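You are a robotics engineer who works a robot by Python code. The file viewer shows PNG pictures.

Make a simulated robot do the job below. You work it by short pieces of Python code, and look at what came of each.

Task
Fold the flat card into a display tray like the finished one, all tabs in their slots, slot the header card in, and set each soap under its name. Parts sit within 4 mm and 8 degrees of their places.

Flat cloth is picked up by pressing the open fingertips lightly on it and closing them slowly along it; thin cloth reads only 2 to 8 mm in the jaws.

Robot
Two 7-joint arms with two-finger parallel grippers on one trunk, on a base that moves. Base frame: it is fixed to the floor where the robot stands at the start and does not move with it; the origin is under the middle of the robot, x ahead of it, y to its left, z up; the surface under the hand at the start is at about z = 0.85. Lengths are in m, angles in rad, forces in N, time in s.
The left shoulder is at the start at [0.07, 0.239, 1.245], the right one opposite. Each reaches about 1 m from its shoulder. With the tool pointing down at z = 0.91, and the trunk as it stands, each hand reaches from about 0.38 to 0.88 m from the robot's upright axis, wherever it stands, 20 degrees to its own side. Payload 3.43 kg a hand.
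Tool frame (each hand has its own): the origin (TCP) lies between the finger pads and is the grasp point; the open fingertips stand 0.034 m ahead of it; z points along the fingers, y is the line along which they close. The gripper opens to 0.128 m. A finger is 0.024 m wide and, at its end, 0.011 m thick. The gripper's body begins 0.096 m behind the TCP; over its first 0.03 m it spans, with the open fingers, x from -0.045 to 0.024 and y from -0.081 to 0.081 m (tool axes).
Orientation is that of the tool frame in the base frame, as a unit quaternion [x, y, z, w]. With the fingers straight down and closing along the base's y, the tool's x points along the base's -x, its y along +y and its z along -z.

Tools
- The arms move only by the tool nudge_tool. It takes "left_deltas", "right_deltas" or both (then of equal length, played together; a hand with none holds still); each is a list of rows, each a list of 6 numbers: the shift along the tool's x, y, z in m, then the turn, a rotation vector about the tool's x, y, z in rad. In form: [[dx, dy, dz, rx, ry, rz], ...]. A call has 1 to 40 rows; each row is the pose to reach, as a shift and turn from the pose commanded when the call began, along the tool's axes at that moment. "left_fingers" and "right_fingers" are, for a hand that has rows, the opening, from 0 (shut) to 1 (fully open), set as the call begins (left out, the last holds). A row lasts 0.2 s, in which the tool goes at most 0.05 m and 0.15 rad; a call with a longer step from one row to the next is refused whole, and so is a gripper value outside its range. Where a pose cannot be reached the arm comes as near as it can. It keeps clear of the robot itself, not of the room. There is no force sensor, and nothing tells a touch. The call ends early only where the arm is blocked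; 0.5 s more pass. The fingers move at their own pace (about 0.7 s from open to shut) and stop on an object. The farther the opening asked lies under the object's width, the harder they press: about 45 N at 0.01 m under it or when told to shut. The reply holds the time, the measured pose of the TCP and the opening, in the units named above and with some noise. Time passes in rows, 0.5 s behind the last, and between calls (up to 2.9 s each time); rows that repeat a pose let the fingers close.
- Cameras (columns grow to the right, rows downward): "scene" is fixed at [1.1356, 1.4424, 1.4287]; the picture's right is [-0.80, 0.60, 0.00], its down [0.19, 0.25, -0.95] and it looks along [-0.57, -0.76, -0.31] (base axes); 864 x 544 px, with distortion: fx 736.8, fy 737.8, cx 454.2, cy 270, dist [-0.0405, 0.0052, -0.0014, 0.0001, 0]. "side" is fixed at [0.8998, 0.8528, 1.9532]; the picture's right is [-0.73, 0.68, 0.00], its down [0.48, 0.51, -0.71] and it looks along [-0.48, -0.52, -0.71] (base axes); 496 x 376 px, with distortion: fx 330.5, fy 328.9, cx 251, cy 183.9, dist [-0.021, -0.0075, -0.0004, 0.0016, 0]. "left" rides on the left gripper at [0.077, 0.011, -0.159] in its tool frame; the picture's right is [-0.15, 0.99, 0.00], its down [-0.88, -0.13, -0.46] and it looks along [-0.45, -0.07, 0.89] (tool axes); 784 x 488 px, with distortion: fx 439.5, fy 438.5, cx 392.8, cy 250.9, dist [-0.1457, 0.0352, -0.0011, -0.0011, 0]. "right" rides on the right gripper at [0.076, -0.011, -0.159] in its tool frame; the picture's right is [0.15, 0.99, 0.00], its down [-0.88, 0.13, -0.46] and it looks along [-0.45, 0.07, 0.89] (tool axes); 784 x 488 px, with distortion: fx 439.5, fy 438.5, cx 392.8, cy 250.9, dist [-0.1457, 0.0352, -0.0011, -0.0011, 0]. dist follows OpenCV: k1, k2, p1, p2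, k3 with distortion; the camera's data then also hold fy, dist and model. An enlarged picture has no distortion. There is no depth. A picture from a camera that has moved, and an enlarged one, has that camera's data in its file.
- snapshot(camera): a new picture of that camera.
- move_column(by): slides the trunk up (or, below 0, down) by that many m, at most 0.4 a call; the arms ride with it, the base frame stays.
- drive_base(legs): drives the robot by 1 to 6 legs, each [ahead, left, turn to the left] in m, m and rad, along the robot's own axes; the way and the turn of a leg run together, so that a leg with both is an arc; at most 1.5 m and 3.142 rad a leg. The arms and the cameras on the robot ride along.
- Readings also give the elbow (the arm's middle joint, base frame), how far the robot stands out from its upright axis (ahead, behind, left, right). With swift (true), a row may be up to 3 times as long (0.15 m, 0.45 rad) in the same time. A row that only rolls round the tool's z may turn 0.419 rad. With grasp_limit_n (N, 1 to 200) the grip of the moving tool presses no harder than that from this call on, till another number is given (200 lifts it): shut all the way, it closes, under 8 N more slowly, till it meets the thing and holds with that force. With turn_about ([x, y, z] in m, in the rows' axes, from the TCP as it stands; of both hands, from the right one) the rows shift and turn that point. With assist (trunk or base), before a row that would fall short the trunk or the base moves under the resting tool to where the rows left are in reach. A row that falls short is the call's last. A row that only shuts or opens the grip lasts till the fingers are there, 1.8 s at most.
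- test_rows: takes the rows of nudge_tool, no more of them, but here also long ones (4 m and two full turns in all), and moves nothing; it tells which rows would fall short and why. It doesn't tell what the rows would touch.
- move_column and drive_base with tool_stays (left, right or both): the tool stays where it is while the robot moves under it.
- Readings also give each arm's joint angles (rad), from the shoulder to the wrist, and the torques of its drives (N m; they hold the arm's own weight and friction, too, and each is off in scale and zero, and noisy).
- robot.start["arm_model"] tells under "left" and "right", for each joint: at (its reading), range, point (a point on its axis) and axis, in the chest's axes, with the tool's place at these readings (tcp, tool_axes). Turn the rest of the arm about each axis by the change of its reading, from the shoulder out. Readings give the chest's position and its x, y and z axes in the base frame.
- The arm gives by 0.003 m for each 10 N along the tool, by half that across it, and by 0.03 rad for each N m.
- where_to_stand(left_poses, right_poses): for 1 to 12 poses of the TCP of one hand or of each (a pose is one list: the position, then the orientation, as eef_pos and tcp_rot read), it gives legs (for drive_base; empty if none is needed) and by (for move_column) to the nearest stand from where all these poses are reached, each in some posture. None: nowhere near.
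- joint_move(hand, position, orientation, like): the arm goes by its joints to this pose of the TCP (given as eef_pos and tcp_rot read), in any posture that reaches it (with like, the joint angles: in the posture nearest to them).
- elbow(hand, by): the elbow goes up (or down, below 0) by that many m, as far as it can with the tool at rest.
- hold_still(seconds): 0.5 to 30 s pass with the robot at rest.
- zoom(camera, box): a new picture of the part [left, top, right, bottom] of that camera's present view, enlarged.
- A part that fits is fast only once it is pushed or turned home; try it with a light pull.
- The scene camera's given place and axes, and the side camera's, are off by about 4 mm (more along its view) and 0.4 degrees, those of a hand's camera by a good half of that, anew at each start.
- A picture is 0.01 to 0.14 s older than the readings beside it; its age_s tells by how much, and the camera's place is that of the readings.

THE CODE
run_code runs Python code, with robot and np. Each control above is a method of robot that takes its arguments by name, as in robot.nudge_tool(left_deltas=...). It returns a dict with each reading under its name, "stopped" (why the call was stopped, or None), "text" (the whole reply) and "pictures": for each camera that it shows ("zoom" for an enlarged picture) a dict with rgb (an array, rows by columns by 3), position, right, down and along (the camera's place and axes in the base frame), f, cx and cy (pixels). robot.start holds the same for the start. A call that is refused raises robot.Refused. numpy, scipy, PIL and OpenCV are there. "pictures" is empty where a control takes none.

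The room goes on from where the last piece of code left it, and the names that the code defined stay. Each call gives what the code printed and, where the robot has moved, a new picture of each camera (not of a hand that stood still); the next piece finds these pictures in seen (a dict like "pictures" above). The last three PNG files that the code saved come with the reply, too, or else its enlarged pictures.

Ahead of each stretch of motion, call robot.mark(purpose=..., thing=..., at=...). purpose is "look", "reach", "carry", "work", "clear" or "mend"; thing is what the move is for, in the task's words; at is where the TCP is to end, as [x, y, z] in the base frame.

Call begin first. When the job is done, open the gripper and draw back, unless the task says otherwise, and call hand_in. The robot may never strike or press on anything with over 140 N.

Request:
begin()

```text
The code runs in /workdir/runs/start0.
clock: 0.0
left_eef_pos: [0.5632, 0.4193, 1.0994]
left_tcp_rot: [0.0, 1.0, 0.0, 0.0]
left_width: 0.1281
left_joint angles: [1.37, 1.063, -1.028, 1.815, -1.581, 1.946, -2.419]
left_joint torques: [14.82, 2.08, 11.94, -0.61, -0.1, 0.03, -0.07]
left_elbow: [0.2999, 0.5991, 1.2154]
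right_eef_pos: [0.514, -0.0905, 1.1266]
right_tcp_rot: [0.001, 1.0, -0.001, 0.0]
right_width: 0.1283
right_joint angles: [1.541, 0.468, -1.189, 1.988, -1.443, 1.918, -1.604]
right_joint torques: [19.77, 1.08, 7.82, 0.77, -0.12, -0.23, 0.26]
right_elbow: [0.4655, -0.4044, 1.2466]
trunk travel left (down, up): [-0.725, 0.215]
robot x, y, heading: [0.0003, 0.0032, -0.001]
stands out: [0.62, 0.299, 0.685, 0.481]
chest position: [0.0042, 0.0006, 1.2443]
chest axes: [[1.0, 0.0, -0.0041], [0.0, 1.0, -0.0012], [0.0041, 0.0012, 1.0]]
at 0 s; pictures: scene, right, left, side
```

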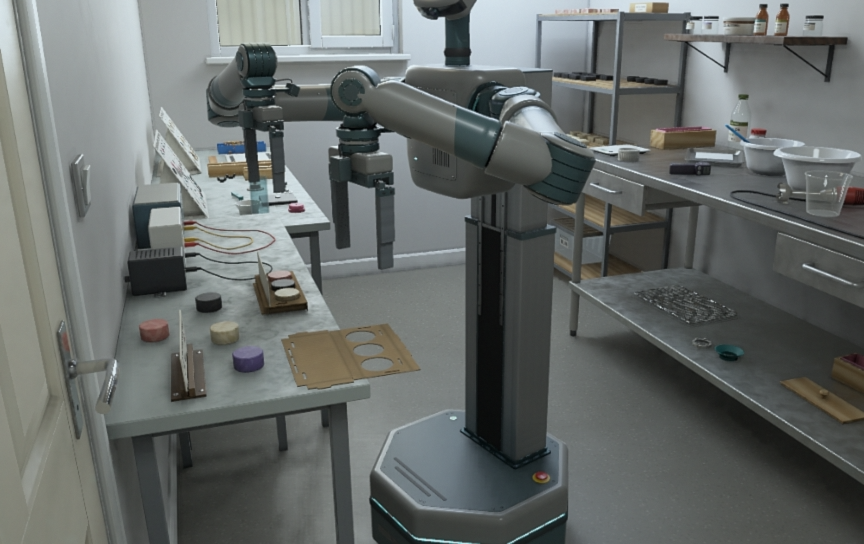

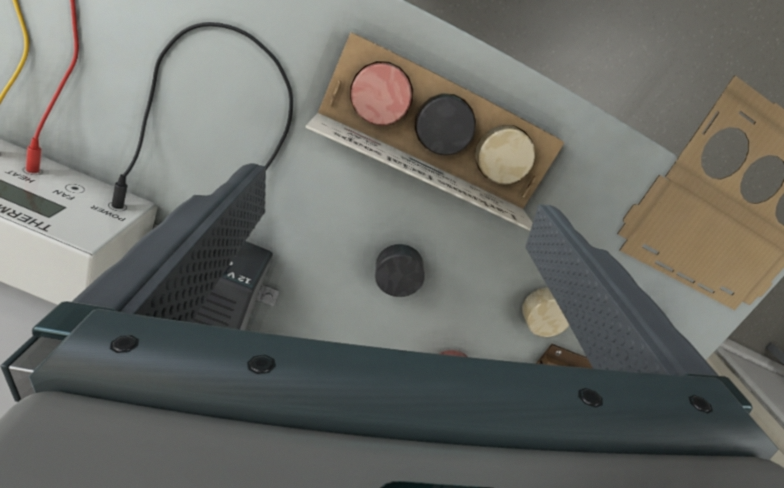

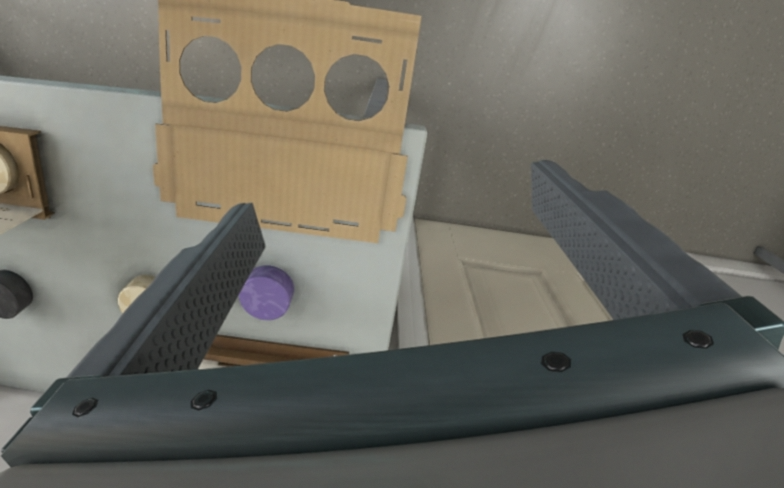

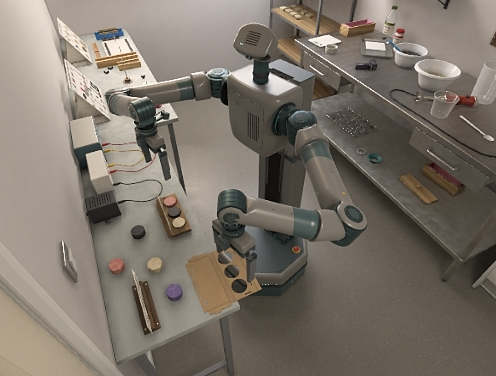

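```python
print(robot.start.keys())
print(robot.start['text'] if 'text' in robot.start else '')
for k,v in robot.start['pictures'].items():
    print(k,{a:b for a,b in v.items() if a!='rgb'})
print(robot.start['arm_model'])
z1=robot.zoom(camera='scene',box=[270,305,430,405])
z2=robot.zoom(camera='scene',box=[230,240,330,325])
z3=robot.zoom(camera='scene',box=[130,290,280,410])
```

```text
dict_keys(['stopped', 'text', 'clock', 'left_eef_pos', 'left_tcp_rot', 'left_width', 'left_joint angles', 'left_joint torques', 'left_elbow', 'right_eef_pos', 'right_tcp_rot', 'right_width', 'right_joint angles', 'right_joint torques', 'right_elbow', 'trunk travel left (down, up)', 'robot x, y, heading', 'stands out', 'chest position', 'chest axes', 'pictures', 'arm_model'])
clock: 0.0
left_eef_pos: [0.5632, 0.4193, 1.0994]
left_tcp_rot: [0.0, 1.0, 0.0, 0.0]
left_width: 0.1281
left_joint angles: [1.37, 1.063, -1.028, 1.815, -1.581, 1.946, -2.419]
left_joint torques: [14.82, 2.08, 11.94, -0.61, -0.1, 0.03, -0.07]
left_elbow: [0.2999, 0.5991, 1.2154]
right_eef_pos: [0.514, -0.0905, 1.1266]
right_tcp_rot: [0.001, 1.0, -0.001, 0.0]
right_width: 0.1283
right_joint angles: [1.541, 0.468, -1.189, 1.988, -1.443, 1.918, -1.604]
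right_joint torques: [19.77, 1.08, 7.82, 0.77, -0.12, -0.23, 0.26]
right_elbow: [0.4655, -0.4044, 1.2466]
trunk travel left (down, up): [-0.725, 0.215]
robot x, y, heading: [0.0003, 0.0032, -0.001]
stands out: [0.62, 0.299, 0.685, 0.481]
chest position: [0.0042, 0.0006, 1.2443]
chest axes: [[1.0, 0.0, -0.0041], [0.0, 1.0, -0.0012], [0.0041, 0.0012, 1.0]]
scene {'position': array([1.1356, 1.4424, 1.4287]), 'right': array([-0.8007,  0.599 ,  0.    ]), 'down': array([ 0.186 ,  0.2486, -0.9506]), 'along': array([-0.5694, -0.7612, -0.3104]), 'f': 736.8, 'cx': 454.2, 'cy': 270.0, 'fy': 737.8, 'dist': array([-0.0405,  0.0052, -0.0014,  0.0001,  0.    ]), 'model': 'radial', 'age_s': 0.098}
right {'position': array([ 0.4364, -0.1023,  1.2865]), 'right': array([-0.1458,  0.9893, -0.001 ]), 'down': array([0.8813, 0.1304, 0.4543]), 'along': array([ 0.4496,  0.0654, -0.8908]), 'f': 439.5, 'cx': 392.8, 'cy': 250.9, 'fy': 438.5, 'dist': array([-0.1457,  0.0352, -0.0011, -0.0011,  0.    ]), 'model': 'radial', 'age_s': 0.048}
left {'position': array([0.4869, 0.4308, 1.2591]), 'right': array([ 0.1469,  0.9892, -0.0012]), 'down': array([ 0.8807, -0.1302,  0.4553]), 'along': array([ 0.4502, -0.068 , -0.8903]), 'f': 439.5, 'cx': 392.8, 'cy': 250.9, 'fy': 438.5, 'dist': array([-0.1457,  0.0352, -0.0011, -0.0011,  0.    ]), 'model': 'radial', 'age_s': 0.044}
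side {'position': array([0.8998, 0.8528, 1.9532]), 'right': array([-0.7292,  0.6843,  0.    ]), 'down': array([ 0.4829,  0.5146, -0.7086]), 'along': array([-0.4848, -0.5167, -0.7057]), 'f': 330.5, 'cx': 251.0, 'cy': 183.9, 'fy': 328.9, 'dist': array([-0.021 , -0.0075, -0.0004,  0.0016,  0.    ]), 'model': 'radial', 'age_s': 0.07}
{'left': {'at': [1.36939, 1.0636, -1.0287, 1.81497, -1.58179, 1.94622, -2.41885], 'range': [[-1.15192, 2.96706], [-0.40143, 2.56563], [-2.56563, 2.56563], [0.03491, 2.51327], [-2.86234, 2.86234], [-2.00713, 2.00713], [-3.00197, 3.00197]], 'point': [[0.0649, 0.1619, 0.0008], [0.0649, 0.238, 0.0009], [0.1261, 0.3504, -0.0112], [0.2962, 0.5989, -0.0278], [0.3928, 0.557, 0.012], [0.552, 0.4161, 0.0969], [0.5524, 0.4162, 0.0419]], 'axis': [[0.0, -1.0, -0.0012], [0.1961, -0.0011, 0.9806], [-0.4763, -0.8742, 0.0942], [0.2742, -0.2495, -0.9287], [-0.6954, 0.6156, -0.3708], [0.6612, 0.7502, 0.0055], [-0.0069, -0.0012, 1.0]], 'slides': [False, False, False, False, False, False, False], 'tcp': [0.5536, 0.4164, -0.1391], 'tool_axes': [[-1.0, -0.0003, -0.0069], [-0.0003, 1.0, 0.0012], [0.0069, 0.0012, -1.0]]}, 'right': {'at': [1.54165, 0.46827, -1.18787, 1.98863, -1.44339, 1.91847, -1.60431], 'range': [[-1.15192, 2.96706], [-0.40143, 2.56563], [-2.56563, 2.56563], [0.03491, 2.51327], [-2.86234, 2.86234], [-2.00713, 2.00713], [-3.00197, 3.00197]], 'point': [[0.0649, -0.1647, 0.0004], [0.0649, -0.2409, 0.0004], [0.1796, -0.2989, -0.0026], [0.4611, -0.4072, 0.0024], [0.4965, -0.3085, 0.0434], [0.5031, -0.0935, 0.1217], [0.5035, -0.0935, 0.0667]], 'axis': [[0.0, -1.0, -0.0012], [-0.0251, 0.0012, -0.9997], [0.8921, -0.4513, -0.0229], [-0.1453, -0.3345, 0.9311], [0.0291, 0.9393, 0.342], [-0.9994, 0.0336, -0.0074], [0.0075, 0.0011, -1.0]], 'slides': [False, False,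 False, False, False, False, False], 'tcp': [0.5049, -0.0933, -0.1143], 'tool_axes': [[-1.0, 0.0001, -0.0075], [0.0001, 1.0, 0.0011], [0.0075, 0.0011, -1.0]]}}
at 0 s; pictures: 002_zoom.png, 003_zoom.png, 004_zoom.png
```

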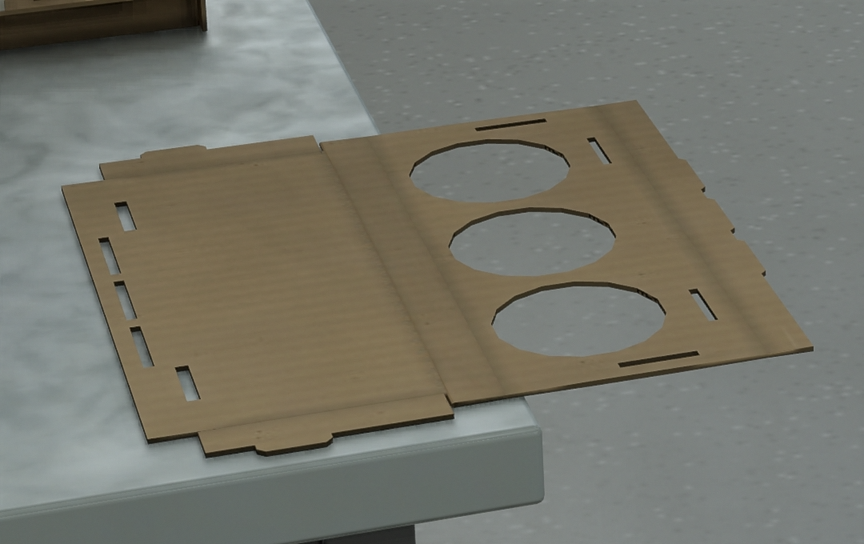

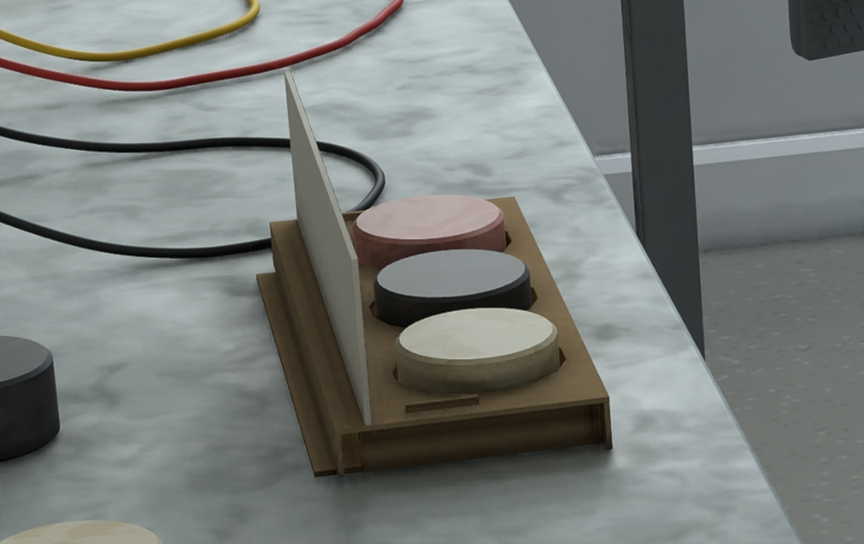

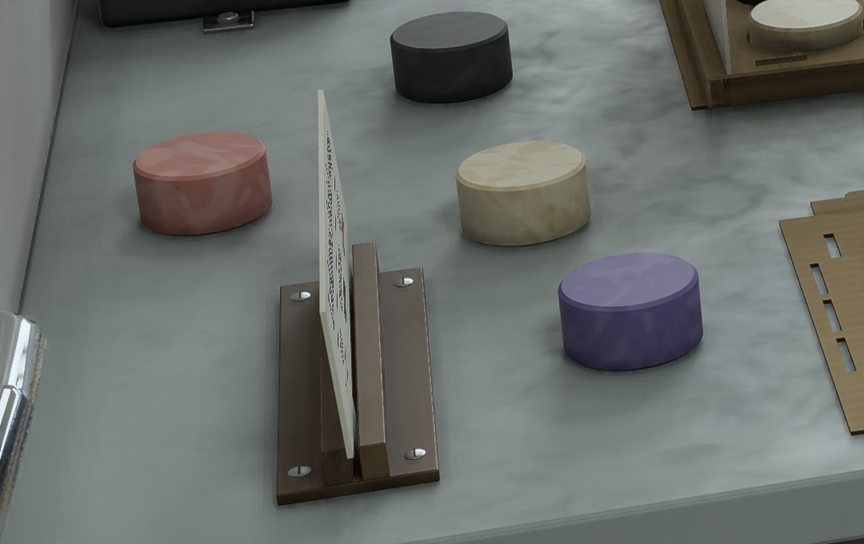

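```python
z4=robot.zoom(camera='left',box=[130,0,450,260])
z5=robot.zoom(camera='right',box=[290,15,580,245])
z6=robot.zoom(camera='side',box=[90,185,270,345])
for z in (z4,z5,z6):
    p=z['pictures']['zoom']; print({a:b for a,b in p.items() if a!='rgb'}, p['rgb'].shape)
```

```text
{'position': array([0.4869, 0.4308, 1.2591]), 'right': array([ 0.1469,  0.9892, -0.0012]), 'down': array([ 0.8807, -0.1302,  0.4553]), 'along': array([ 0.4502, -0.068 , -0.8903]), 'f': 748.0, 'cx': 587.0, 'cy': 471.6, 'age_s': 0.044} (488, 784, 3)
{'position': array([ 0.4364, -0.1023,  1.2865]), 'right': array([-0.1458,  0.9893, -0.001 ]), 'down': array([0.8813, 0.1304, 0.4543]), 'along': array([ 0.4496,  0.0654, -0.8908]), 'f': 866.9, 'cx': 299.8, 'cy': 499.9, 'age_s': 0.048} (488, 784, 3)
{'position': array([0.8998, 0.8528, 1.9532]), 'right': array([-0.7292,  0.6843,  0.    ]), 'down': array([ 0.4829,  0.5146, -0.7086]), 'along': array([-0.4848, -0.5167, -0.7057]), 'f': 759.8, 'cx': 414.0, 'cy': -2.6, 'age_s': 0.07} (375, 496, 3)
at 0 s; pictures: 005_zoom.png, 006_zoom.png, 007_zoom.png
```

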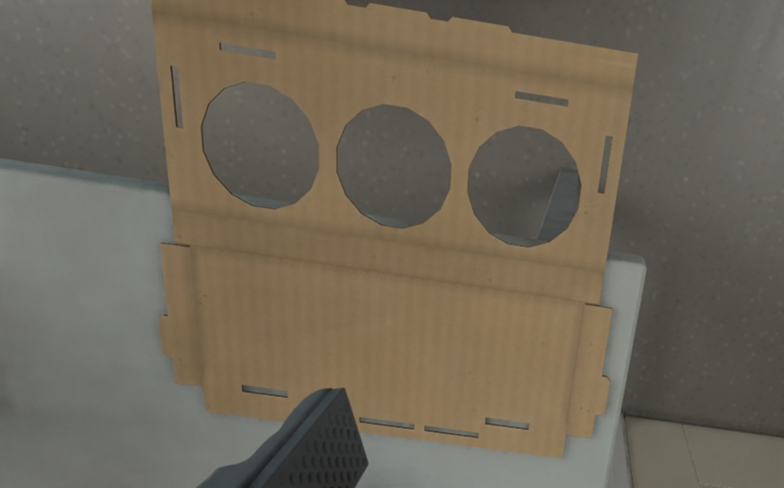

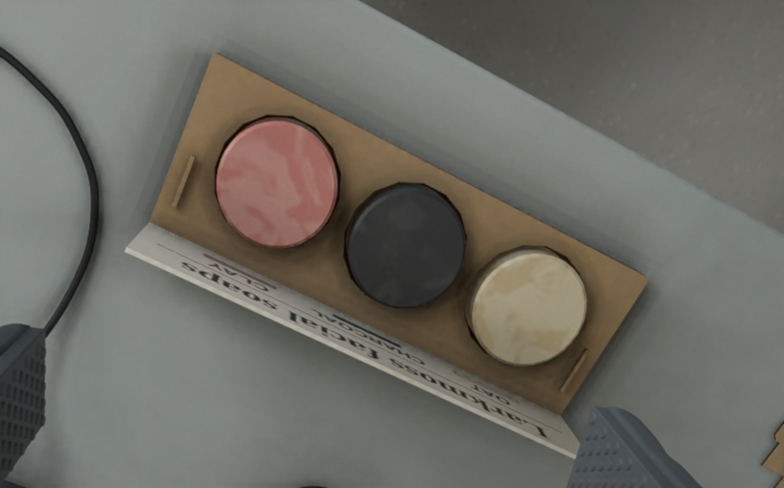

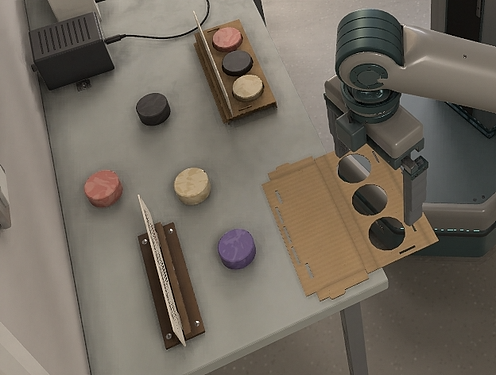

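```python
import cv2, os
from PIL import Image, ImageDraw
from scipy.spatial.transform import Rotation as Rot
from scipy.optimize import least_squares
np.set_printoptions(precision=4,suppress=True,linewidth=160)
def camR(p):
    M=np.array([p['right'],p['down'],p['along']],float)
    u,s,vt=np.linalg.svd(M); return u@vt
def camK(p): return np.array([[p['f'],0,p['cx']],[0,p.get('fy',p['f']),p['cy']],[0,0,1.]])
def camD(p): return np.array(p.get('dist',np.zeros(5)),float)
def proj(p,X):
    X=np.asarray(X,float); sh=X.shape
    Xc=(X.reshape(-1,3)-p['position'])@camR(p).T
    x=Xc[:,0]/Xc[:,2]; y=Xc[:,1]/Xc[:,2]
    k1,k2,p1,p2,k3=camD(p); r2=x*x+y*y; d=1+k1*r2+k2*r2*r2+k3*r2**3
    xd=x*d+2*p1*x*y+p2*(r2+2*x*x); yd=y*d+p1*(r2+2*y*y)+2*p2*x*y
    K=camK(p)
    return np.stack([K[0,0]*xd+K[0,2],K[1,1]*yd+K[1,2]],-1).reshape(sh[:-1]+(2,))
def ray(p,uv):
    n=cv2.undistortPointsIter(np.array(uv,float).reshape(1,1,2),camK(p),camD(p),None,None,(3,50,1e-9))[0,0]
    d=camR(p).T@np.array([n[0],n[1],1.]); return d/np.linalg.norm(d)
def onz(p,uv,z):
    d=ray(p,uv); return p['position']+d*(z-p['position'][2])/d[2]
def tri(obs):
    A=np.zeros((3,3));b=np.zeros(3)
    for p,uv in obs:
        d=ray(p,uv); M=np.eye(3)-np.outer(d,d); A+=M; b+=M@p['position']
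    X=np.linalg.solve(A,b)
    return X,[float(np.linalg.norm(np.cross(ray(p,uv),X-p['position']))) for p,uv in obs]
def save(img,name):
    Image.fromarray(np.asarray(img).astype(np.uint8)).save(name)
def Z(cam,box):
    return robot.zoom(camera=cam,box=list(map(int,box)))['pictures']['zoom']
S0=robot.start['pictures']
sc1=z1['pictures']['zoom'];sc2=z2['pictures']['zoom'];sc3=z3['pictures']['zoom']
l4=z4['pictures']['zoom'];r5=z5['pictures']['zoom'];sd6=z6['pictures']['zoom']
for nm,a,b in [('baseBL',(148,439),(563,457)),('baseBR',(62,186),(208,411)),('backwallL',(813,346),(637,53)),('flapLfront',(453,413),(612,308)),('flapRfront',(314,136),(161,243)),('flapLback',(207,453),(593,437)),('flapRback',(99,164),(176,383)),('table',(541,428),(646,258))]:
    print(nm,tri([(sc1,a),(l4,b)]))
la=Z('left',[145,110,285,235]);lb=Z('left',[290,130,430,250]);lc=Z('left',[290,0,430,125])
print(os.listdir('.'))
```

```text
baseBL (array([0.678 , 0.3875, 0.8573]), [0.000262585853158123, 0.00026258585315800347])
baseBR (array([0.618 , 0.19  , 0.8592]), [0.00028824279020563164, 0.00028824279020568834])
backwallL (array([0.4742, 0.4565, 0.8569]), [0.0013516248385098616, 0.0013516248385098298])
flapLfront (array([0.5928, 0.4286, 0.8573]), [0.000713064205290028, 0.0007130642052901207])
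flapRfront (array([0.524 , 0.2017, 0.8592]), [0.001024517704245152, 0.0010245177042451981])
flapLback (array([0.6676, 0.4072, 0.8574]), [0.00038388372551934015, 0.00038388372551959667])
flapRback (array([0.5988, 0.1787, 0.8592]), [0.0005899779808334756, 0.0005899779808330759])
table (array([0.5711, 0.4492, 0.8535]), [0.0007689999884874436, 0.0007689999884875172])
['now.json', '.link', '.new', '.mark', '.shown', 'printed.txt', 'pics']
at 0 s; pictures: 008_zoom.png, 009_zoom.png, 010_zoom.png
```

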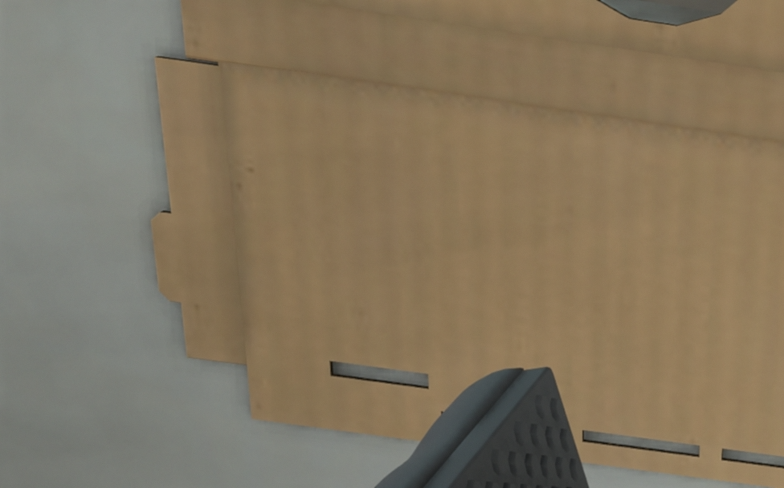

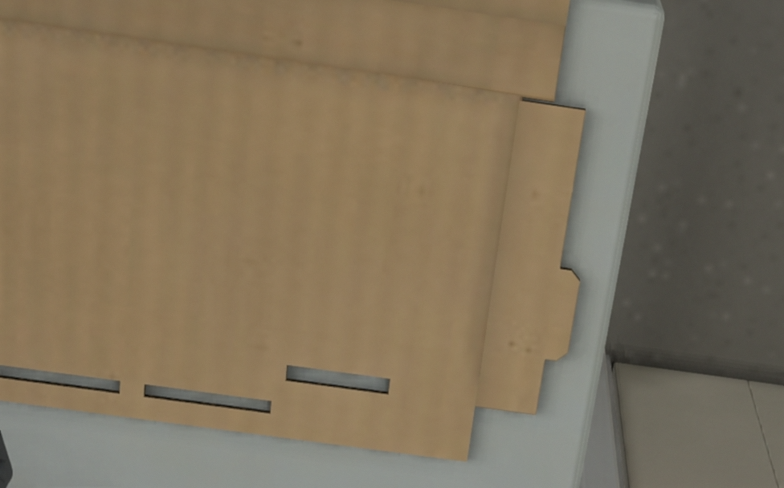

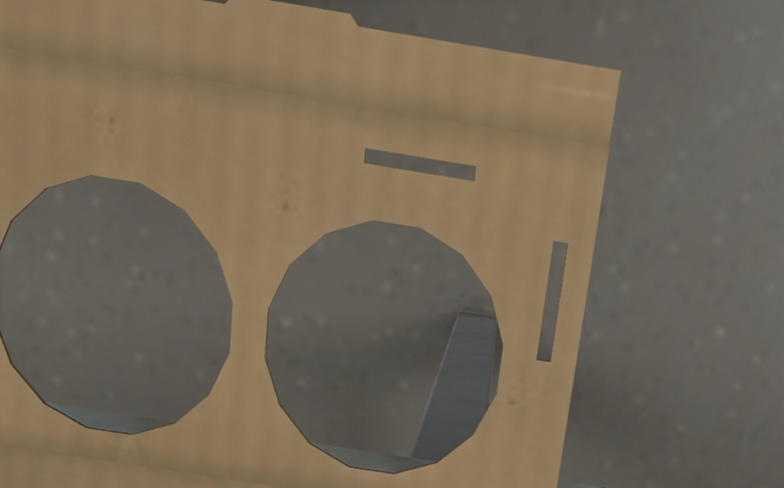

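```python
def ortho(p,O,ex,ey,xr,yr,res=0.0003,grid=0.01,lab=True):
    # picture: columns along ex, rows along -ey
    xs=np.arange(xr[0],xr[1],res); ys=np.arange(yr[1],yr[0],-res)
    XX,YY=np.meshgrid(xs,ys)
    P=np.array(O)+XX[...,None]*np.array(ex)+YY[...,None]*np.array(ey)
    uv=proj(p,P).astype(np.float32)
    im=cv2.remap(np.ascontiguousarray(p['rgb']),uv[...,0],uv[...,1],cv2.INTER_CUBIC)
    if grid:
        ov=im.copy()
        for g in np.arange(np.ceil(xr[0]/grid)*grid,xr[1],grid):
            c=int(round((g-xr[0])/res)); cv2.line(ov,(c,0),(c,im.shape[0]),(0,255,255),1)
        for g in np.arange(np.ceil(yr[0]/grid)*grid,yr[1],grid):
            r=int(round((yr[1]-g)/res)); cv2.line(ov,(0,r),(im.shape[1],r),(0,255,255),1)
        im=cv2.addWeighted(im,0.8,ov,0.2,0)
        for g in np.arange(np.ceil(xr[0]/grid)*grid,xr[1],grid):
            c=int(round((g-xr[0])/res)); cv2.putText(im,str(int(round(g*1000))),(c-10,12),0,0.33,(255,255,0),1)
        for g in np.arange(np.ceil(yr[0]/grid)*grid,yr[1],grid):
            r=int(round((yr[1]-g)/res)); cv2.putText(im,str(int(round(g*1000))),(0,r+3),0,0.33,(255,255,0),1)
    return im
ZC=0.857
pts={k:onz(l4,v,ZC) for k,v in dict(bl=(563,457),br=(208,411),fl=(612,308),fr=(161,243),wl=(637,53)).items()}
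print(pts)
d=pts['fl']-pts['fr']; th=np.arctan2(d[1],d[0])-np.pi/2; print(np.degrees(th))
d=pts['bl']-pts['br']; print(np.degrees(np.arctan2(d[1],d[0])-np.pi/2))
ea=np.array([np.cos(th),np.sin(th),0]); eb=np.array([-np.sin(th),np.cos(th),0]); ez=np.array([0,0,1.])
O=(pts['fl']+pts['fr'])/2; print(O)
save(ortho(l4,O,-eb,ea,(-0.14,0.14),(-0.14,0.11),res=0.00025),'o1.png')
save(ortho(sc1,O,-eb,ea,(-0.14,0.14),(-0.14,0.11),res=0.00025),'o2.png')
```

```text
{'bl': array([0.6784, 0.3873, 0.857 ]), 'br': array([0.619 , 0.1884, 0.857 ]), 'fl': array([0.5935, 0.4282, 0.857 ]), 'fr': array([0.525 , 0.1996, 0.857 ]), 'wl': array([0.4754, 0.4557, 0.857 ])}
-16.694513714513963
-16.629688375001898
[0.5592 0.3139 0.857 ]
at 0 s; pictures: o1.png, o2.png
```

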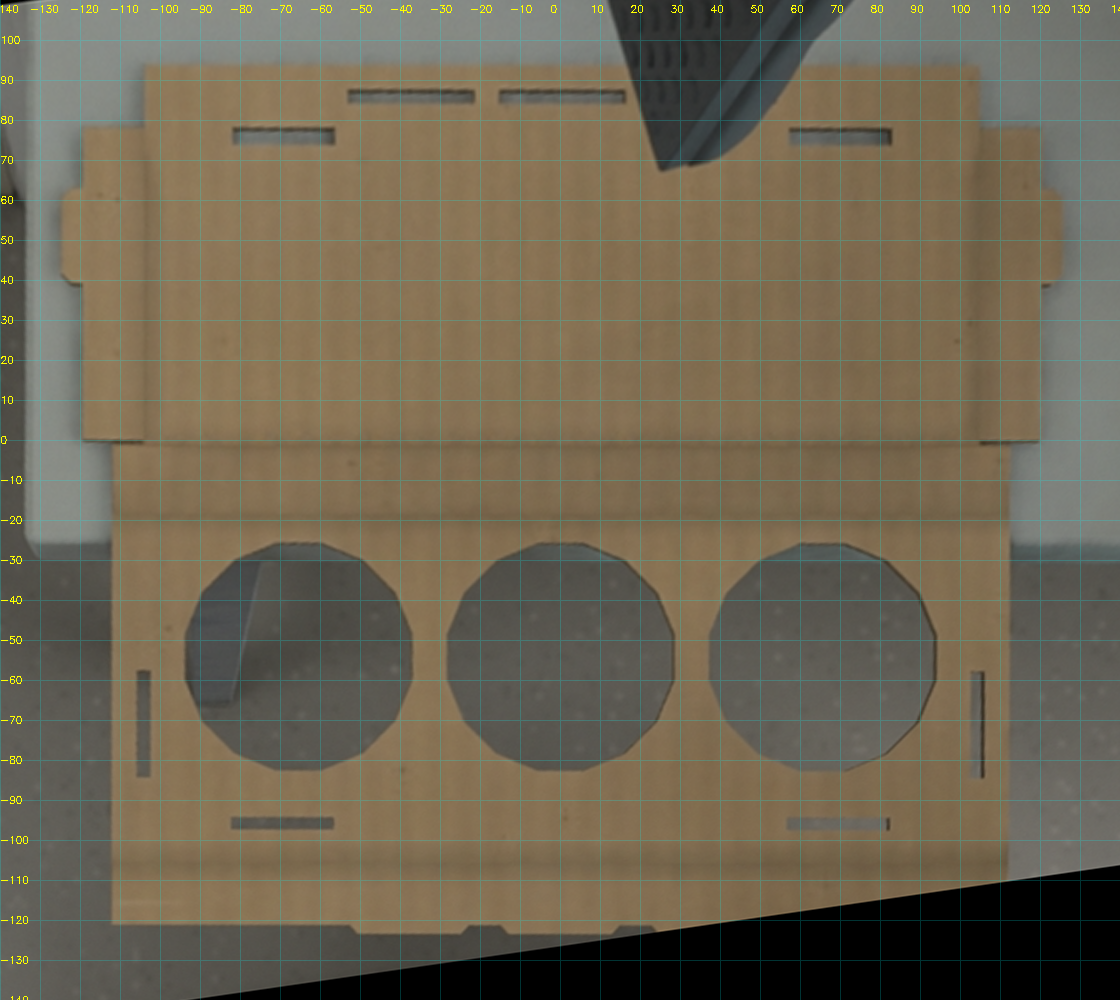

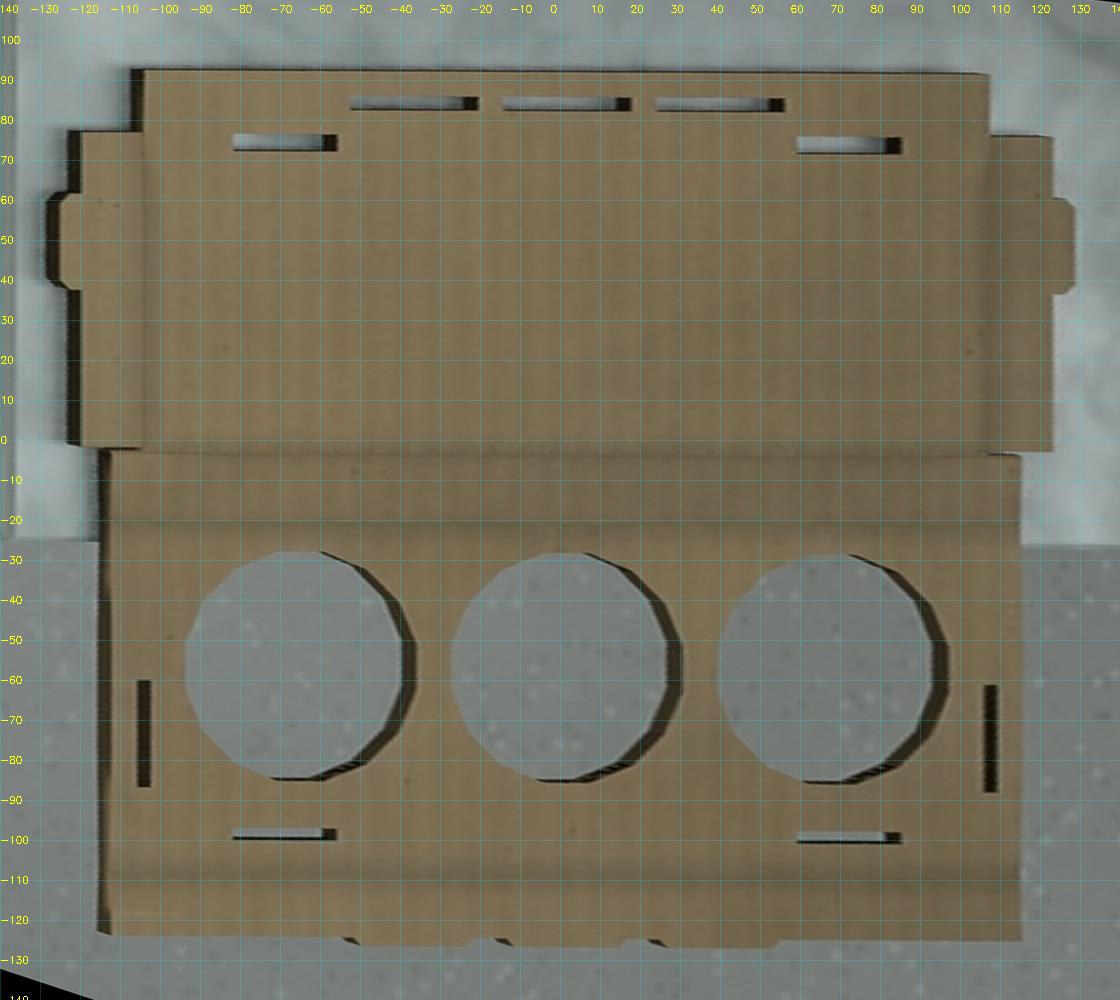

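```python
def cf(P):
    d=np.asarray(P)-O; return np.array([d@ea,d@eb,d[2]])*1000
# soaps tops
zs=0.857+0.024
for nm,uv in dict(pink=(200,157),black=(450,31),oat=(521,165),purple=(628,280)).items():
    print(nm,onz(sc3,uv,zs),cf(onz(sc3,uv,zs)))
for nm,a,b in [('pink',(200,157),(103,184)),('black',(450,31),(152,105)),('oat',(521,165),(192,182)),('purple',(628,280),(236,245)),('hdrTopR',(321,90),(139,195)),('hdrTopL',(323,313),(183,346))]:
    X,e=tri([(sc3,a),(sd6,b)]); print(nm,X,cf(X),e)
g1=Z('scene',[320,120,420,280]); g2=Z('scene',[250,270,320,320]); g3=Z('side',[115,255,175,340])
```

```text
pink [0.8105 0.0229 0.881 ] [ 324.2533 -206.5346   24.    ]
black [ 0.6689 -0.0693  0.881 ] [ 215.1309 -335.5513   24.    ]
oat [0.702  0.1154 0.881 ] [ 193.7797 -149.1211   24.    ]
purple [0.7109 0.2576 0.881 ] [161.3964 -10.3327  24.    ]
pink [0.8164 0.0421 0.8888] [ 324.3934 -186.4189   31.7691] [0.001485832728679435, 0.0014858327286796673]
black [ 0.6801 -0.0416  0.8915] [ 217.9041 -305.8279   34.5127] [0.002541795782806184, 0.0025417957828062893]
oat [0.7111 0.1372 0.8904] [ 196.1993 -125.6514   33.3513] [0.0018491650752426663, 0.0018491650752428324]
purple [0.7197 0.2753 0.8896] [164.799    9.1384  32.6372] [0.002371081495784654, 0.0023710814957846227]
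hdrTopR [0.7895 0.1379 0.943 ] [ 271.1089 -102.4664   85.9692] [0.002247869291913627, 0.002247869291913627]
hdrTopL [0.8597 0.3789 0.9536] [269.1064 148.5436  96.6303] [0.00020968732313699255, 0.0002096873231370444]
at 0 s; pictures: 011_zoom.png, 012_zoom.png, 013_zoom.png
```

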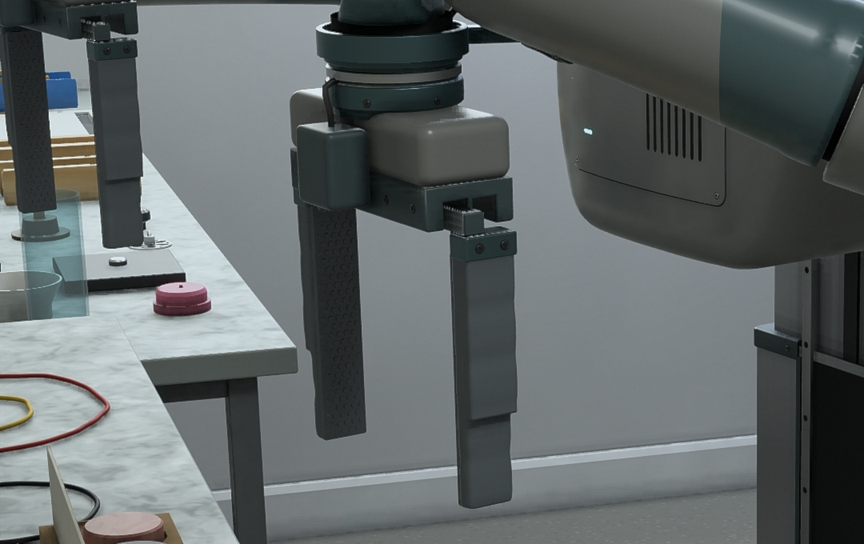

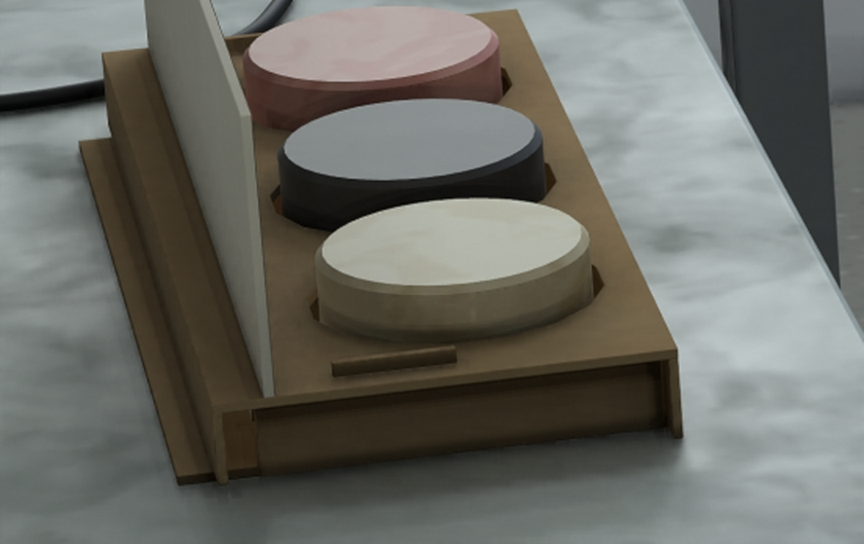

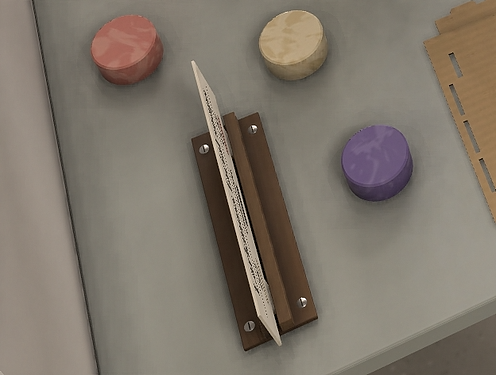

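```python
AM=robot.start['arm_model']
def rv(v): return Rot.from_rotvec(np.asarray(v,float)).as_matrix()
def fk(h,q):
    m=AM[h]; R=np.eye(3); t=np.zeros(3); P=[];A=[]
    for i in range(7):
        p=np.array(m['point'][i]); a=np.array(m['axis'][i]); a=a/np.linalg.norm(a)
        P.append(R@p+t); A.append(R@a)
        Ri=rv(a*(q[i]-m['at'][i])); t=R@(p-Ri@p)+t; R=R@Ri
    T=np.array(m['tool_axes']).T; u,s,vt=np.linalg.svd(T); T=u@vt
    return R@np.array(m['tcp'])+t,R@T,np.array(P),np.array(A)
def ik(h,p,R,q0,it=60,qn=None):
    q=np.array(q0,float); lo,hi=np.array(AM[h]['range']).T
    for k in range(it):
        pp,RR,P,A=fk(h,q)
        e=np.r_[p-pp,0.3*Rot.from_matrix(R@RR.T).as_rotvec()]
        if np.linalg.norm(e)<2e-4 and k>2: break
        J=np.vstack([np.cross(A,pp-P).T,0.3*A.T])
        Ji=J.T@np.linalg.inv(J@J.T+2e-4*np.eye(6))
        mid=(lo+hi)/2; g=-((q-mid)/((hi-lo)/2))**5*0.15
        dq=Ji@e+(np.eye(7)-Ji@J)@g
        dq*=min(1,0.3/np.abs(dq).max()); q=np.clip(q+dq,lo+0.02,hi-0.02)
    return q,np.linalg.norm(e),P
RD=np.column_stack([-ea,eb,-ez])     # fingers down, closing along b, camera on robot side
def W(a,b,z): return O+(a*ea+b*eb+z*ez)/1000
def Ra(d): return rv(ea*np.radians(d))
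def Rb(d): return rv(eb*np.radians(d))
def Rz(d): return rv(ez*np.radians(d))
RH=Ra(-90)@RD
print(RH.T)
def tip2tcp(tip,R): return tip-0.034*R[:,2]
def rot_about(p,R,c,M): return c+M@(p-c),M@R
def seqL():
    s=[]
    p=tip2tcp(W(-125,90,0),RH)
    s.append(('pre',p+0.06*eb+0.05*ez,RH)); s.append(('bw0',p,RH))
    p=p+0.05*eb
    for d in (0,40,80,115): s.append((f'bw{d}',)+rot_about(p,RH,W(-106,0,0),Rb(d)))
    p=tip2tcp(W(40,135,0),RH)
    s.append(('out',p+0.06*eb-0.1*ea,Rb(50)@RH))
    for d in (0,30,60,90,115,60,0): s.append((f'sw{d}',)+rot_about(p-0.03*ea*(d>0),RH,W(0,-55,0),Ra(d)))
    p=tip2tcp(W(50,143,0),RH)
    for d in (0,40,80,115,50): s.append((f'lf{d}',)+rot_about(p,RH,W(0,135,0),Ra(d)))
    p=tip2tcp(W(-90,125,0),RH)
    for d in (0,45,90,135,175): s.append((f'dk{d}',)+rot_about(p,RH,W(0,0,9),Rb(d)))
    s.append(('up',W(100,150,150),Rz(-45)@Ra(-45)@Rb(90)@RH))
    return s
def seqR():
    s=[('pin',W(70,0,34),Ra(25)@RD),('press',W(50,30,54),RD),('blk',W(218,-306,36),RD),('blk+',W(218,-306,120),RD),('pink',W(324,-186,36),RD),('pink+',W(324,-186,170),RD),('put',W(35,60,60),RD),('hdr',W(270,20,110),Rz(90)@RD),('hdr+',W(270,20,170),Rz(90)@RD),('hdrput',W(76,0,110),Rz(90)@RD)]
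    return s
def evalstand(a,b,hd,dz,verbose=False):
    c=W(a,b,0); c[2]=1.2443+dz; Rc=rv(ez*(th+np.radians(hd)))
    worst=0;mm=9
    for h,s in (('left',seqL()),('right',seqR())):
        q=np.array(AM[h]['at']); lo,hi=np.array(AM[h]['range']).T
        for nm,p,R in s:
            q,e,P=ik(h,Rc.T@(p-c),Rc.T@R,q)
            mar=np.minimum(q-lo,hi-q).min(); worst=max(worst,e); mm=min(mm,mar)
            if verbose: print(h,nm,q.round(2),round(e,4),round(mar,2),'elbow',cf(Rc@P[3]+c).round())
    return worst,mm
print('robot now in card frame',cf([0,0,0.857]))
for a in (-520,-470,-420):
    for b in (-60,20,100):
        print(a,b,[np.round(evalstand(a,b,0,dz),3) for dz in (0,-0.1)])
```

```text
[[-0.9579  0.2873 -0.    ]
 [-0.      0.     -1.    ]
 [-0.2873 -0.9579 -0.    ]]
robot now in card frame [-445.4991 -461.3195    0.    ]
-520 -60 [array([0.363, 0.02 ]), array([0.368, 0.02 ])]
-520 20 [array([0.348, 0.02 ]), array([0.366, 0.02 ])]
-520 100 [array([0.444, 0.02 ]), array([0.349, 0.02 ])]
-470 -60 [array([0.276, 0.02 ]), array([0.291, 0.02 ])]
-470 20 [array([0.262, 0.02 ]), array([0.271, 0.02 ])]
-470 100 [array([0.269, 0.02 ]), array([0.276, 0.02 ])]
-420 -60 [array([0.206, 0.02 ]), array([0.273, 0.02 ])]
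-420 20 [array([0.205, 0.02 ]), array([0.211, 0.02 ])]
-420 100 [array([0.218, 0.02 ]), array([0.223, 0.02 ])]
at 0 s; pictures: none, as the robot has not moved
```

```python
evalstand(-470,20,0,-0.05,True)
for h in ('left','right'):
    p,R,P,A=fk(h,AM[h]['at']); print(h,np.linalg.norm(np.diff(P,axis=0),axis=1),np.linalg.norm(p-P[5]))
```

```text
left pre [-0.22  0.62  0.    2.14 -1.02  1.25 -2.88] 0.0002 0.13 elbow [-446.  509.   -8.]
left bw0 [-0.2   0.47 -0.11  2.08 -1.19  1.26 -2.91] 0.0002 0.09 elbow [-448.  451.  -43.]
left bw0 [-0.23  0.5   0.02  2.03 -1.11  1.37 -2.95] 0.0002 0.06 elbow [-457.  463.  -36.]
left bw40 [-0.21  0.6  -0.06  2.05 -1.05  1.26 -2.27] 0.0 0.46 elbow [-446.  498.  -16.]
left bw80 [-0.16  0.72 -0.19  2.04 -0.96  1.13 -1.64] 0.0 0.47 elbow [-423.  536.   11.]
left bw115 [-0.09  0.82 -0.32  2.02 -0.86  1.04 -1.11] 0.0 0.5 elbow [-399.  563.   36.]
left out [-0.07  0.64 -0.06  1.82 -0.95  1.37 -2.17] 0.0 0.63 elbow [-395.  513.   -8.]
left sw0 [ 0.19  0.4  -0.07  1.62 -1.18  1.48 -2.92] 0.0001 0.08 elbow [-295.  422.  -43.]
left sw30 [ 0.46  0.63 -0.29  2.12 -1.48  1.44 -2.22] 0.0001 0.39 elbow [-219.  501.   37.]
left sw60 [ 1.14  0.5  -0.82  2.15 -1.58  1.69 -1.63] 0.0002 0.32 elbow [-43. 442. 198.]
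left sw90 [ 1.7   0.12 -1.39  1.79 -1.4   1.74 -1.44] 0.0002 0.27 elbow [ 20. 278. 399.]
left sw115 [ 1.88 -0.34 -1.72  1.25 -1.22  1.87 -1.6 ] 0.0002 0.06 elbow [-29.  85. 453.]
left sw60 [ 1.62  0.69 -1.46  2.15 -1.4   1.15 -1.68] 0.0 0.36 elbow [-54. 505. 362.]
left sw0 [ 0.21  0.5  -0.21  1.62 -1.07  1.36 -2.98] 0.0002 0.02 elbow [-293.  459.  -25.]
left lf0 [ 0.23  0.47 -0.16  1.58 -1.09  1.42 -2.97] 0.0002 0.03 elbow [-285.  449.  -28.]
left lf40 [ 0.51  0.7  -0.49  1.95 -1.56  1.39 -2.38] 0.0001 0.57 elbow [-214.  524.   61.]
left lf80 [ 1.08  0.62 -1.11  2.03 -1.81  1.71 -1.86] 0.0002 0.29 elbow [-75. 483. 180.]
left lf115 [ 1.54  0.28 -1.77  1.84 -1.66  1.81 -1.58] 0.0002 0.2 elbow [ 15. 347. 320.]
left lf50 [ 1.19  0.95 -1.43  2.   -1.42  0.93 -2.25] 0.0 0.52 elbow [-147.  587.  242.]
left dk0 [-0.12  0.54 -0.1   1.97 -1.1   1.29 -2.95] 0.0002 0.05 elbow [-417.  475.  -32.]
left dk45 [-0.01  0.69 -0.19  2.07 -1.    1.12 -2.06] 0.0 0.44 elbow [-376.  525.    3.]
left dk90 [ 0.23  0.79 -0.39  1.97 -0.87  1.02 -1.3 ] 0.0 0.54 elbow [-303.  553.   43.]
left dk135 [ 0.45  0.79 -0.62  1.74 -0.73  1.02 -0.68] 0.0 0.77 elbow [-243.  550.   68.]
left dk175 [ 0.55  0.76 -0.81  1.53 -0.61  1.05 -0.18] 0.0 0.95 elbow [-214.  538.   74.]
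left up [ 0.72  0.24 -0.58  0.91 -0.2   1.99 -1.26] 0.0002 0.02 elbow [-107.  343.   41.]
right pin [ 1.14  0.53 -1.25  1.92 -1.77  1.36 -1.84] 0.0 0.59 elbow [ -49. -411.  189.]
right press [ 1.37  0.27 -1.46  1.84 -1.74  1.68 -1.6 ] 0.0002 0.33 elbow [   9. -304.  260.]
right blk [ 1.41  0.74 -1.48  1.39 -1.68  1.54 -2.49] 0.0001 0.47 elbow [ -69. -484.  287.]
right blk+ [ 1.55  0.74 -1.49  1.4  -1.6   1.64 -2.48] 0.0001 0.37 elbow [ -67. -486.  334.]
right pink [ 1.47  0.3  -1.55  0.79 -1.63  1.5  -2.65] 0.0001 0.35 elbow [  12. -315.  298.]
right pink+ [ 1.65  0.3  -1.54  0.78 -1.55  1.67 -2.65] 0.0002 0.34 elbow [  13. -315.  373.]
right put [ 1.53  0.21 -1.64  1.83 -1.63  1.51 -1.52] 0.0001 0.5 elbow [  20. -277.  319.]
right hdr [ 1.59  0.06 -1.59  0.92 -1.54  1.57 -2.98] 0.261 0.02 elbow [  24. -214.  346.]
right hdr+ [ 1.65  0.05 -1.54  0.9  -1.53  1.65 -2.98] 0.2643 0.02 elbow [  23. -211.  376.]
right hdrput [ 1.64  0.34 -1.64  1.81 -1.52  1.51 -2.98] 0.0782 0.02 elbow [   9. -331.  364.]
left [0.0761 0.1286 0.3016 0.1126 0.2289 0.055 ] 0.23600561433999825
right [0.0762 0.1286 0.3017 0.1126 0.2289 0.055 ] 0.23600694905023453
at 0 s; pictures: none, as the robot has not moved
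```

```python
def seqR():
    s=[('pin',W(70,0,34),Ra(25)@RD),('press',W(50,30,54),RD),('blk',W(218,-306,36),RD),('pink',W(324,-186,36),RD),('pink+',W(324,-186,170),RD),('put',W(35,60,60),RD),('hdr',W(270,20,110),Rz(-90)@RD),('hdr+',W(270,20,170),Rz(-90)@RD),('hdrput',W(76,0,110),Rz(-90)@RD)]
    return s
_seqL=seqL
def seqL(): return _seqL()[:-1]
import time; t0=time.time()
for hd in (-15,0,17):
  for a in (-520,-450):
    for b in (-100,0,100):
        print(hd,a,b,[np.round(evalstand(a,b,hd,dz),3) for dz in (0,-0.12,-0.22)])
print(time.time()-t0)
```

```text
-15 -520 -100 [array([0.509, 0.02 ]), array([0.42, 0.02]), array([0.698, 0.02 ])]
-15 -520 0 [array([0.516, 0.02 ]), array([0.458, 0.02 ]), array([0.541, 0.02 ])]
-15 -520 100 [array([0.084, 0.02 ]), array([0.254, 0.02 ]), array([0.234, 0.02 ])]
-15 -450 -100 [array([0.569, 0.02 ]), array([0.441, 0.02 ]), array([0.631, 0.02 ])]
-15 -450 0 [array([0.436, 0.02 ]), array([0.43, 0.02]), array([0.635, 0.02 ])]
-15 -450 100 [array([0.044, 0.02 ]), array([0.542, 0.02 ]), array([1.099, 0.02 ])]
0 -520 -100 [array([0.225, 0.02 ]), array([0.455, 0.02 ]), array([0.367, 0.02 ])]
0 -520 0 [array([0.191, 0.02 ]), array([0.593, 0.02 ]), array([0.485, 0.02 ])]
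0 -520 100 [array([0.609, 0.02 ]), array([0.156, 0.02 ]), array([0.224, 0.02 ])]
0 -450 -100 [array([0.031, 0.02 ]), array([0.255, 0.02 ]), array([0.224, 0.02 ])]
0 -450 0 [array([0.014, 0.02 ]), array([0.   , 0.116]), array([0.   , 0.059])]
0 -450 100 [array([0.109, 0.02 ]), array([0.111, 0.02 ]), array([0.135, 0.02 ])]
17 -520 -100 [array([0.107, 0.02 ]), array([0.028, 0.02 ]), array([0.649, 0.02 ])]
17 -520 0 [array([0.179, 0.02 ]), array([0.179, 0.02 ]), array([0.2 , 0.02])]
17 -520 100 [array([0.329, 0.02 ]), array([0.328, 0.02 ]), array([0.354, 0.02 ])]
17 -450 -100 [array([0.055, 0.02 ]), array([0.   , 0.032]), array([0.   , 0.049])]
17 -450 0 [array([0.141, 0.02 ]), array([0.131, 0.02 ]), array([0.135, 0.02 ])]
17 -450 100 [array([0.283, 0.02 ]), array([0.274, 0.02 ]), array([0.284, 0.02 ])]
15.676024198532104
at 0 s; pictures: none, as the robot has not moved
```

```python
from scipy.spatial.transform import Slerp
def evalstand(a,b,hd,dz,verbose=False):
    c=W(a,b,0); c[2]=1.2443+dz; Rc=rv(ez*(th+np.radians(hd)))
    res=[]
    for h,s in (('left',seqL()),('right',seqR())):
        worst=0;mm=9;wn=''
        q=np.array(AM[h]['at']); lo,hi=np.array(AM[h]['range']).T
        p0,R0,_,_=fk(h,q)
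        for nm,p,R in s:
            p1=Rc.T@(p-c);R1=Rc.T@R; w=Rot.from_matrix(R1@R0.T).as_rotvec()
            n=int(max(1,np.linalg.norm(w)/0.3,np.linalg.norm(p1-p0)/0.1))
            for k in range(1,n+1):
                q,e,P=ik(h,p0+(p1-p0)*k/n,rv(w*k/n)@R0,q,it=20)
            p0,R0=p1,R1
            mar=np.minimum(q-lo,hi-q); worst=max(worst,e)
            if mar.min()<mm: mm=mar.min(); wn=nm+':'+str(mar.argmin()+1)
            if verbose: print(h,nm,q.round(2),round(e,4),round(mar.min(),2),'elbow',cf(Rc@P[3]+c).round())
        res.append(f'{worst:.3f}/{mm:.2f}/{wn}')
    return res
for hd in (0,8):
  for a in (-480,-430):
    for b in (-120,-60,0):
        print(hd,a,b,[evalstand(a,b,hd,dz) for dz in (-0.06,-0.14)])
```

```text
0 -480 -120 [['0.004/0.02/sw0:7', '0.543/0.02/hdrput:4'], ['0.224/0.02/pre:7', '0.484/0.02/put:4']]
0 -480 -60 [['0.000/0.02/lf0:7', '0.000/0.17/hdr+:2'], ['0.000/0.11/sw0:7', '0.005/0.05/hdr+:2']]
0 -480 0 [['0.000/0.03/sw0:7', '0.000/0.31/pink+:7'], ['0.000/0.10/sw115:6', '0.000/0.22/pink+:7']]
0 -430 -120 [['0.299/0.02/pre:7', '0.000/0.16/hdr+:2'], ['0.296/0.02/pre:7', '0.000/0.10/hdr+:2']]
0 -430 -60 [['0.084/0.02/pre:7', '0.000/0.34/hdr+:2'], ['0.253/0.02/pre:7', '0.000/0.27/pink+:6']]
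0 -430 0 [['0.000/0.04/sw0:7', '0.000/0.35/pink+:6'], ['0.000/0.12/sw115:2', '0.000/0.26/pink+:6']]
8 -480 -120 [['0.012/0.02/sw0:7', '0.000/0.27/hdr+:2'], ['0.000/0.05/sw0:7', '0.001/0.18/hdr+:2']]
8 -480 -60 [['0.002/0.02/sw0:7', '0.000/0.34/pink+:6'], ['0.000/0.09/sw0:7', '0.000/0.25/pink+:6']]
8 -480 0 [['0.051/0.02/sw115:2', '0.000/0.31/press:6'], ['0.053/0.02/sw115:2', '0.000/0.23/pink+:6']]
8 -430 -120 [['0.001/0.02/sw0:7', '0.000/0.36/pink+:6'], ['0.000/0.09/sw0:7', '0.000/0.27/pink+:6']]
8 -430 -60 [['0.000/0.03/sw0:7', '0.000/0.31/press:6'], ['0.000/0.12/sw115:2', '0.000/0.25/pink+:6']]
8 -430 0 [['0.039/0.02/sw115:2', '0.000/0.31/press:6'], ['0.034/0.02/sw115:2', '0.000/0.23/pink+:6']]
at 0 s; pictures: none, as the robot has not moved
```

```python
def pose(r,h): return np.array(r[h+'_eef_pos'],float),Rot.from_quat(r[h+'_tcp_rot']).as_matrix()
def draw(p,pts=(),lines=(),col=(255,0,0),im=None):
    im=np.ascontiguousarray(p['rgb']).copy() if im is None else im
    for X in pts:
        u=proj(p,X); cv2.circle(im,(int(round(u[0]*16)),int(round(u[1]*16))),32,col,-1,cv2.LINE_AA,4)
    for L in lines:
        u=(proj(p,np.array(L))*16).round().astype(np.int32); cv2.polylines(im,[u],False,col,1,cv2.LINE_AA,4)
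    return im
def fingers(p,R,w):
    L=[]
    for s in (-1,1):
        L.append([p+R@np.array([x,s*(w/2+y),z]) for x,y,z in [(.012,0,-.01),(.012,0,.034),(-.012,0,.034),(-.012,0,-.01)]])
        L.append([p+R@np.array([x,s*(w/2+y),z]) for x,y,z in [(.012,0,.034),(.012,.011,.034),(.012,.011,-.01)]])
    return L
FZ={}
ims={}
for h,bs in (('left',[[195,185,305,275],[500,145,610,235]]),('right',[[195,150,305,240],[495,190,605,280]])):
    p,R=pose(robot.start,h); ims[h]=[]
    for i,b in enumerate(bs):
        z=Z(h,b); FZ[h,i]=z; ims[h].append(draw(z,lines=fingers(p,R,0.128)))
    save(np.hstack(ims[h]),f'f_{h}.png')
```

```text
at 0 s; pictures: f_left.png, f_right.png
```

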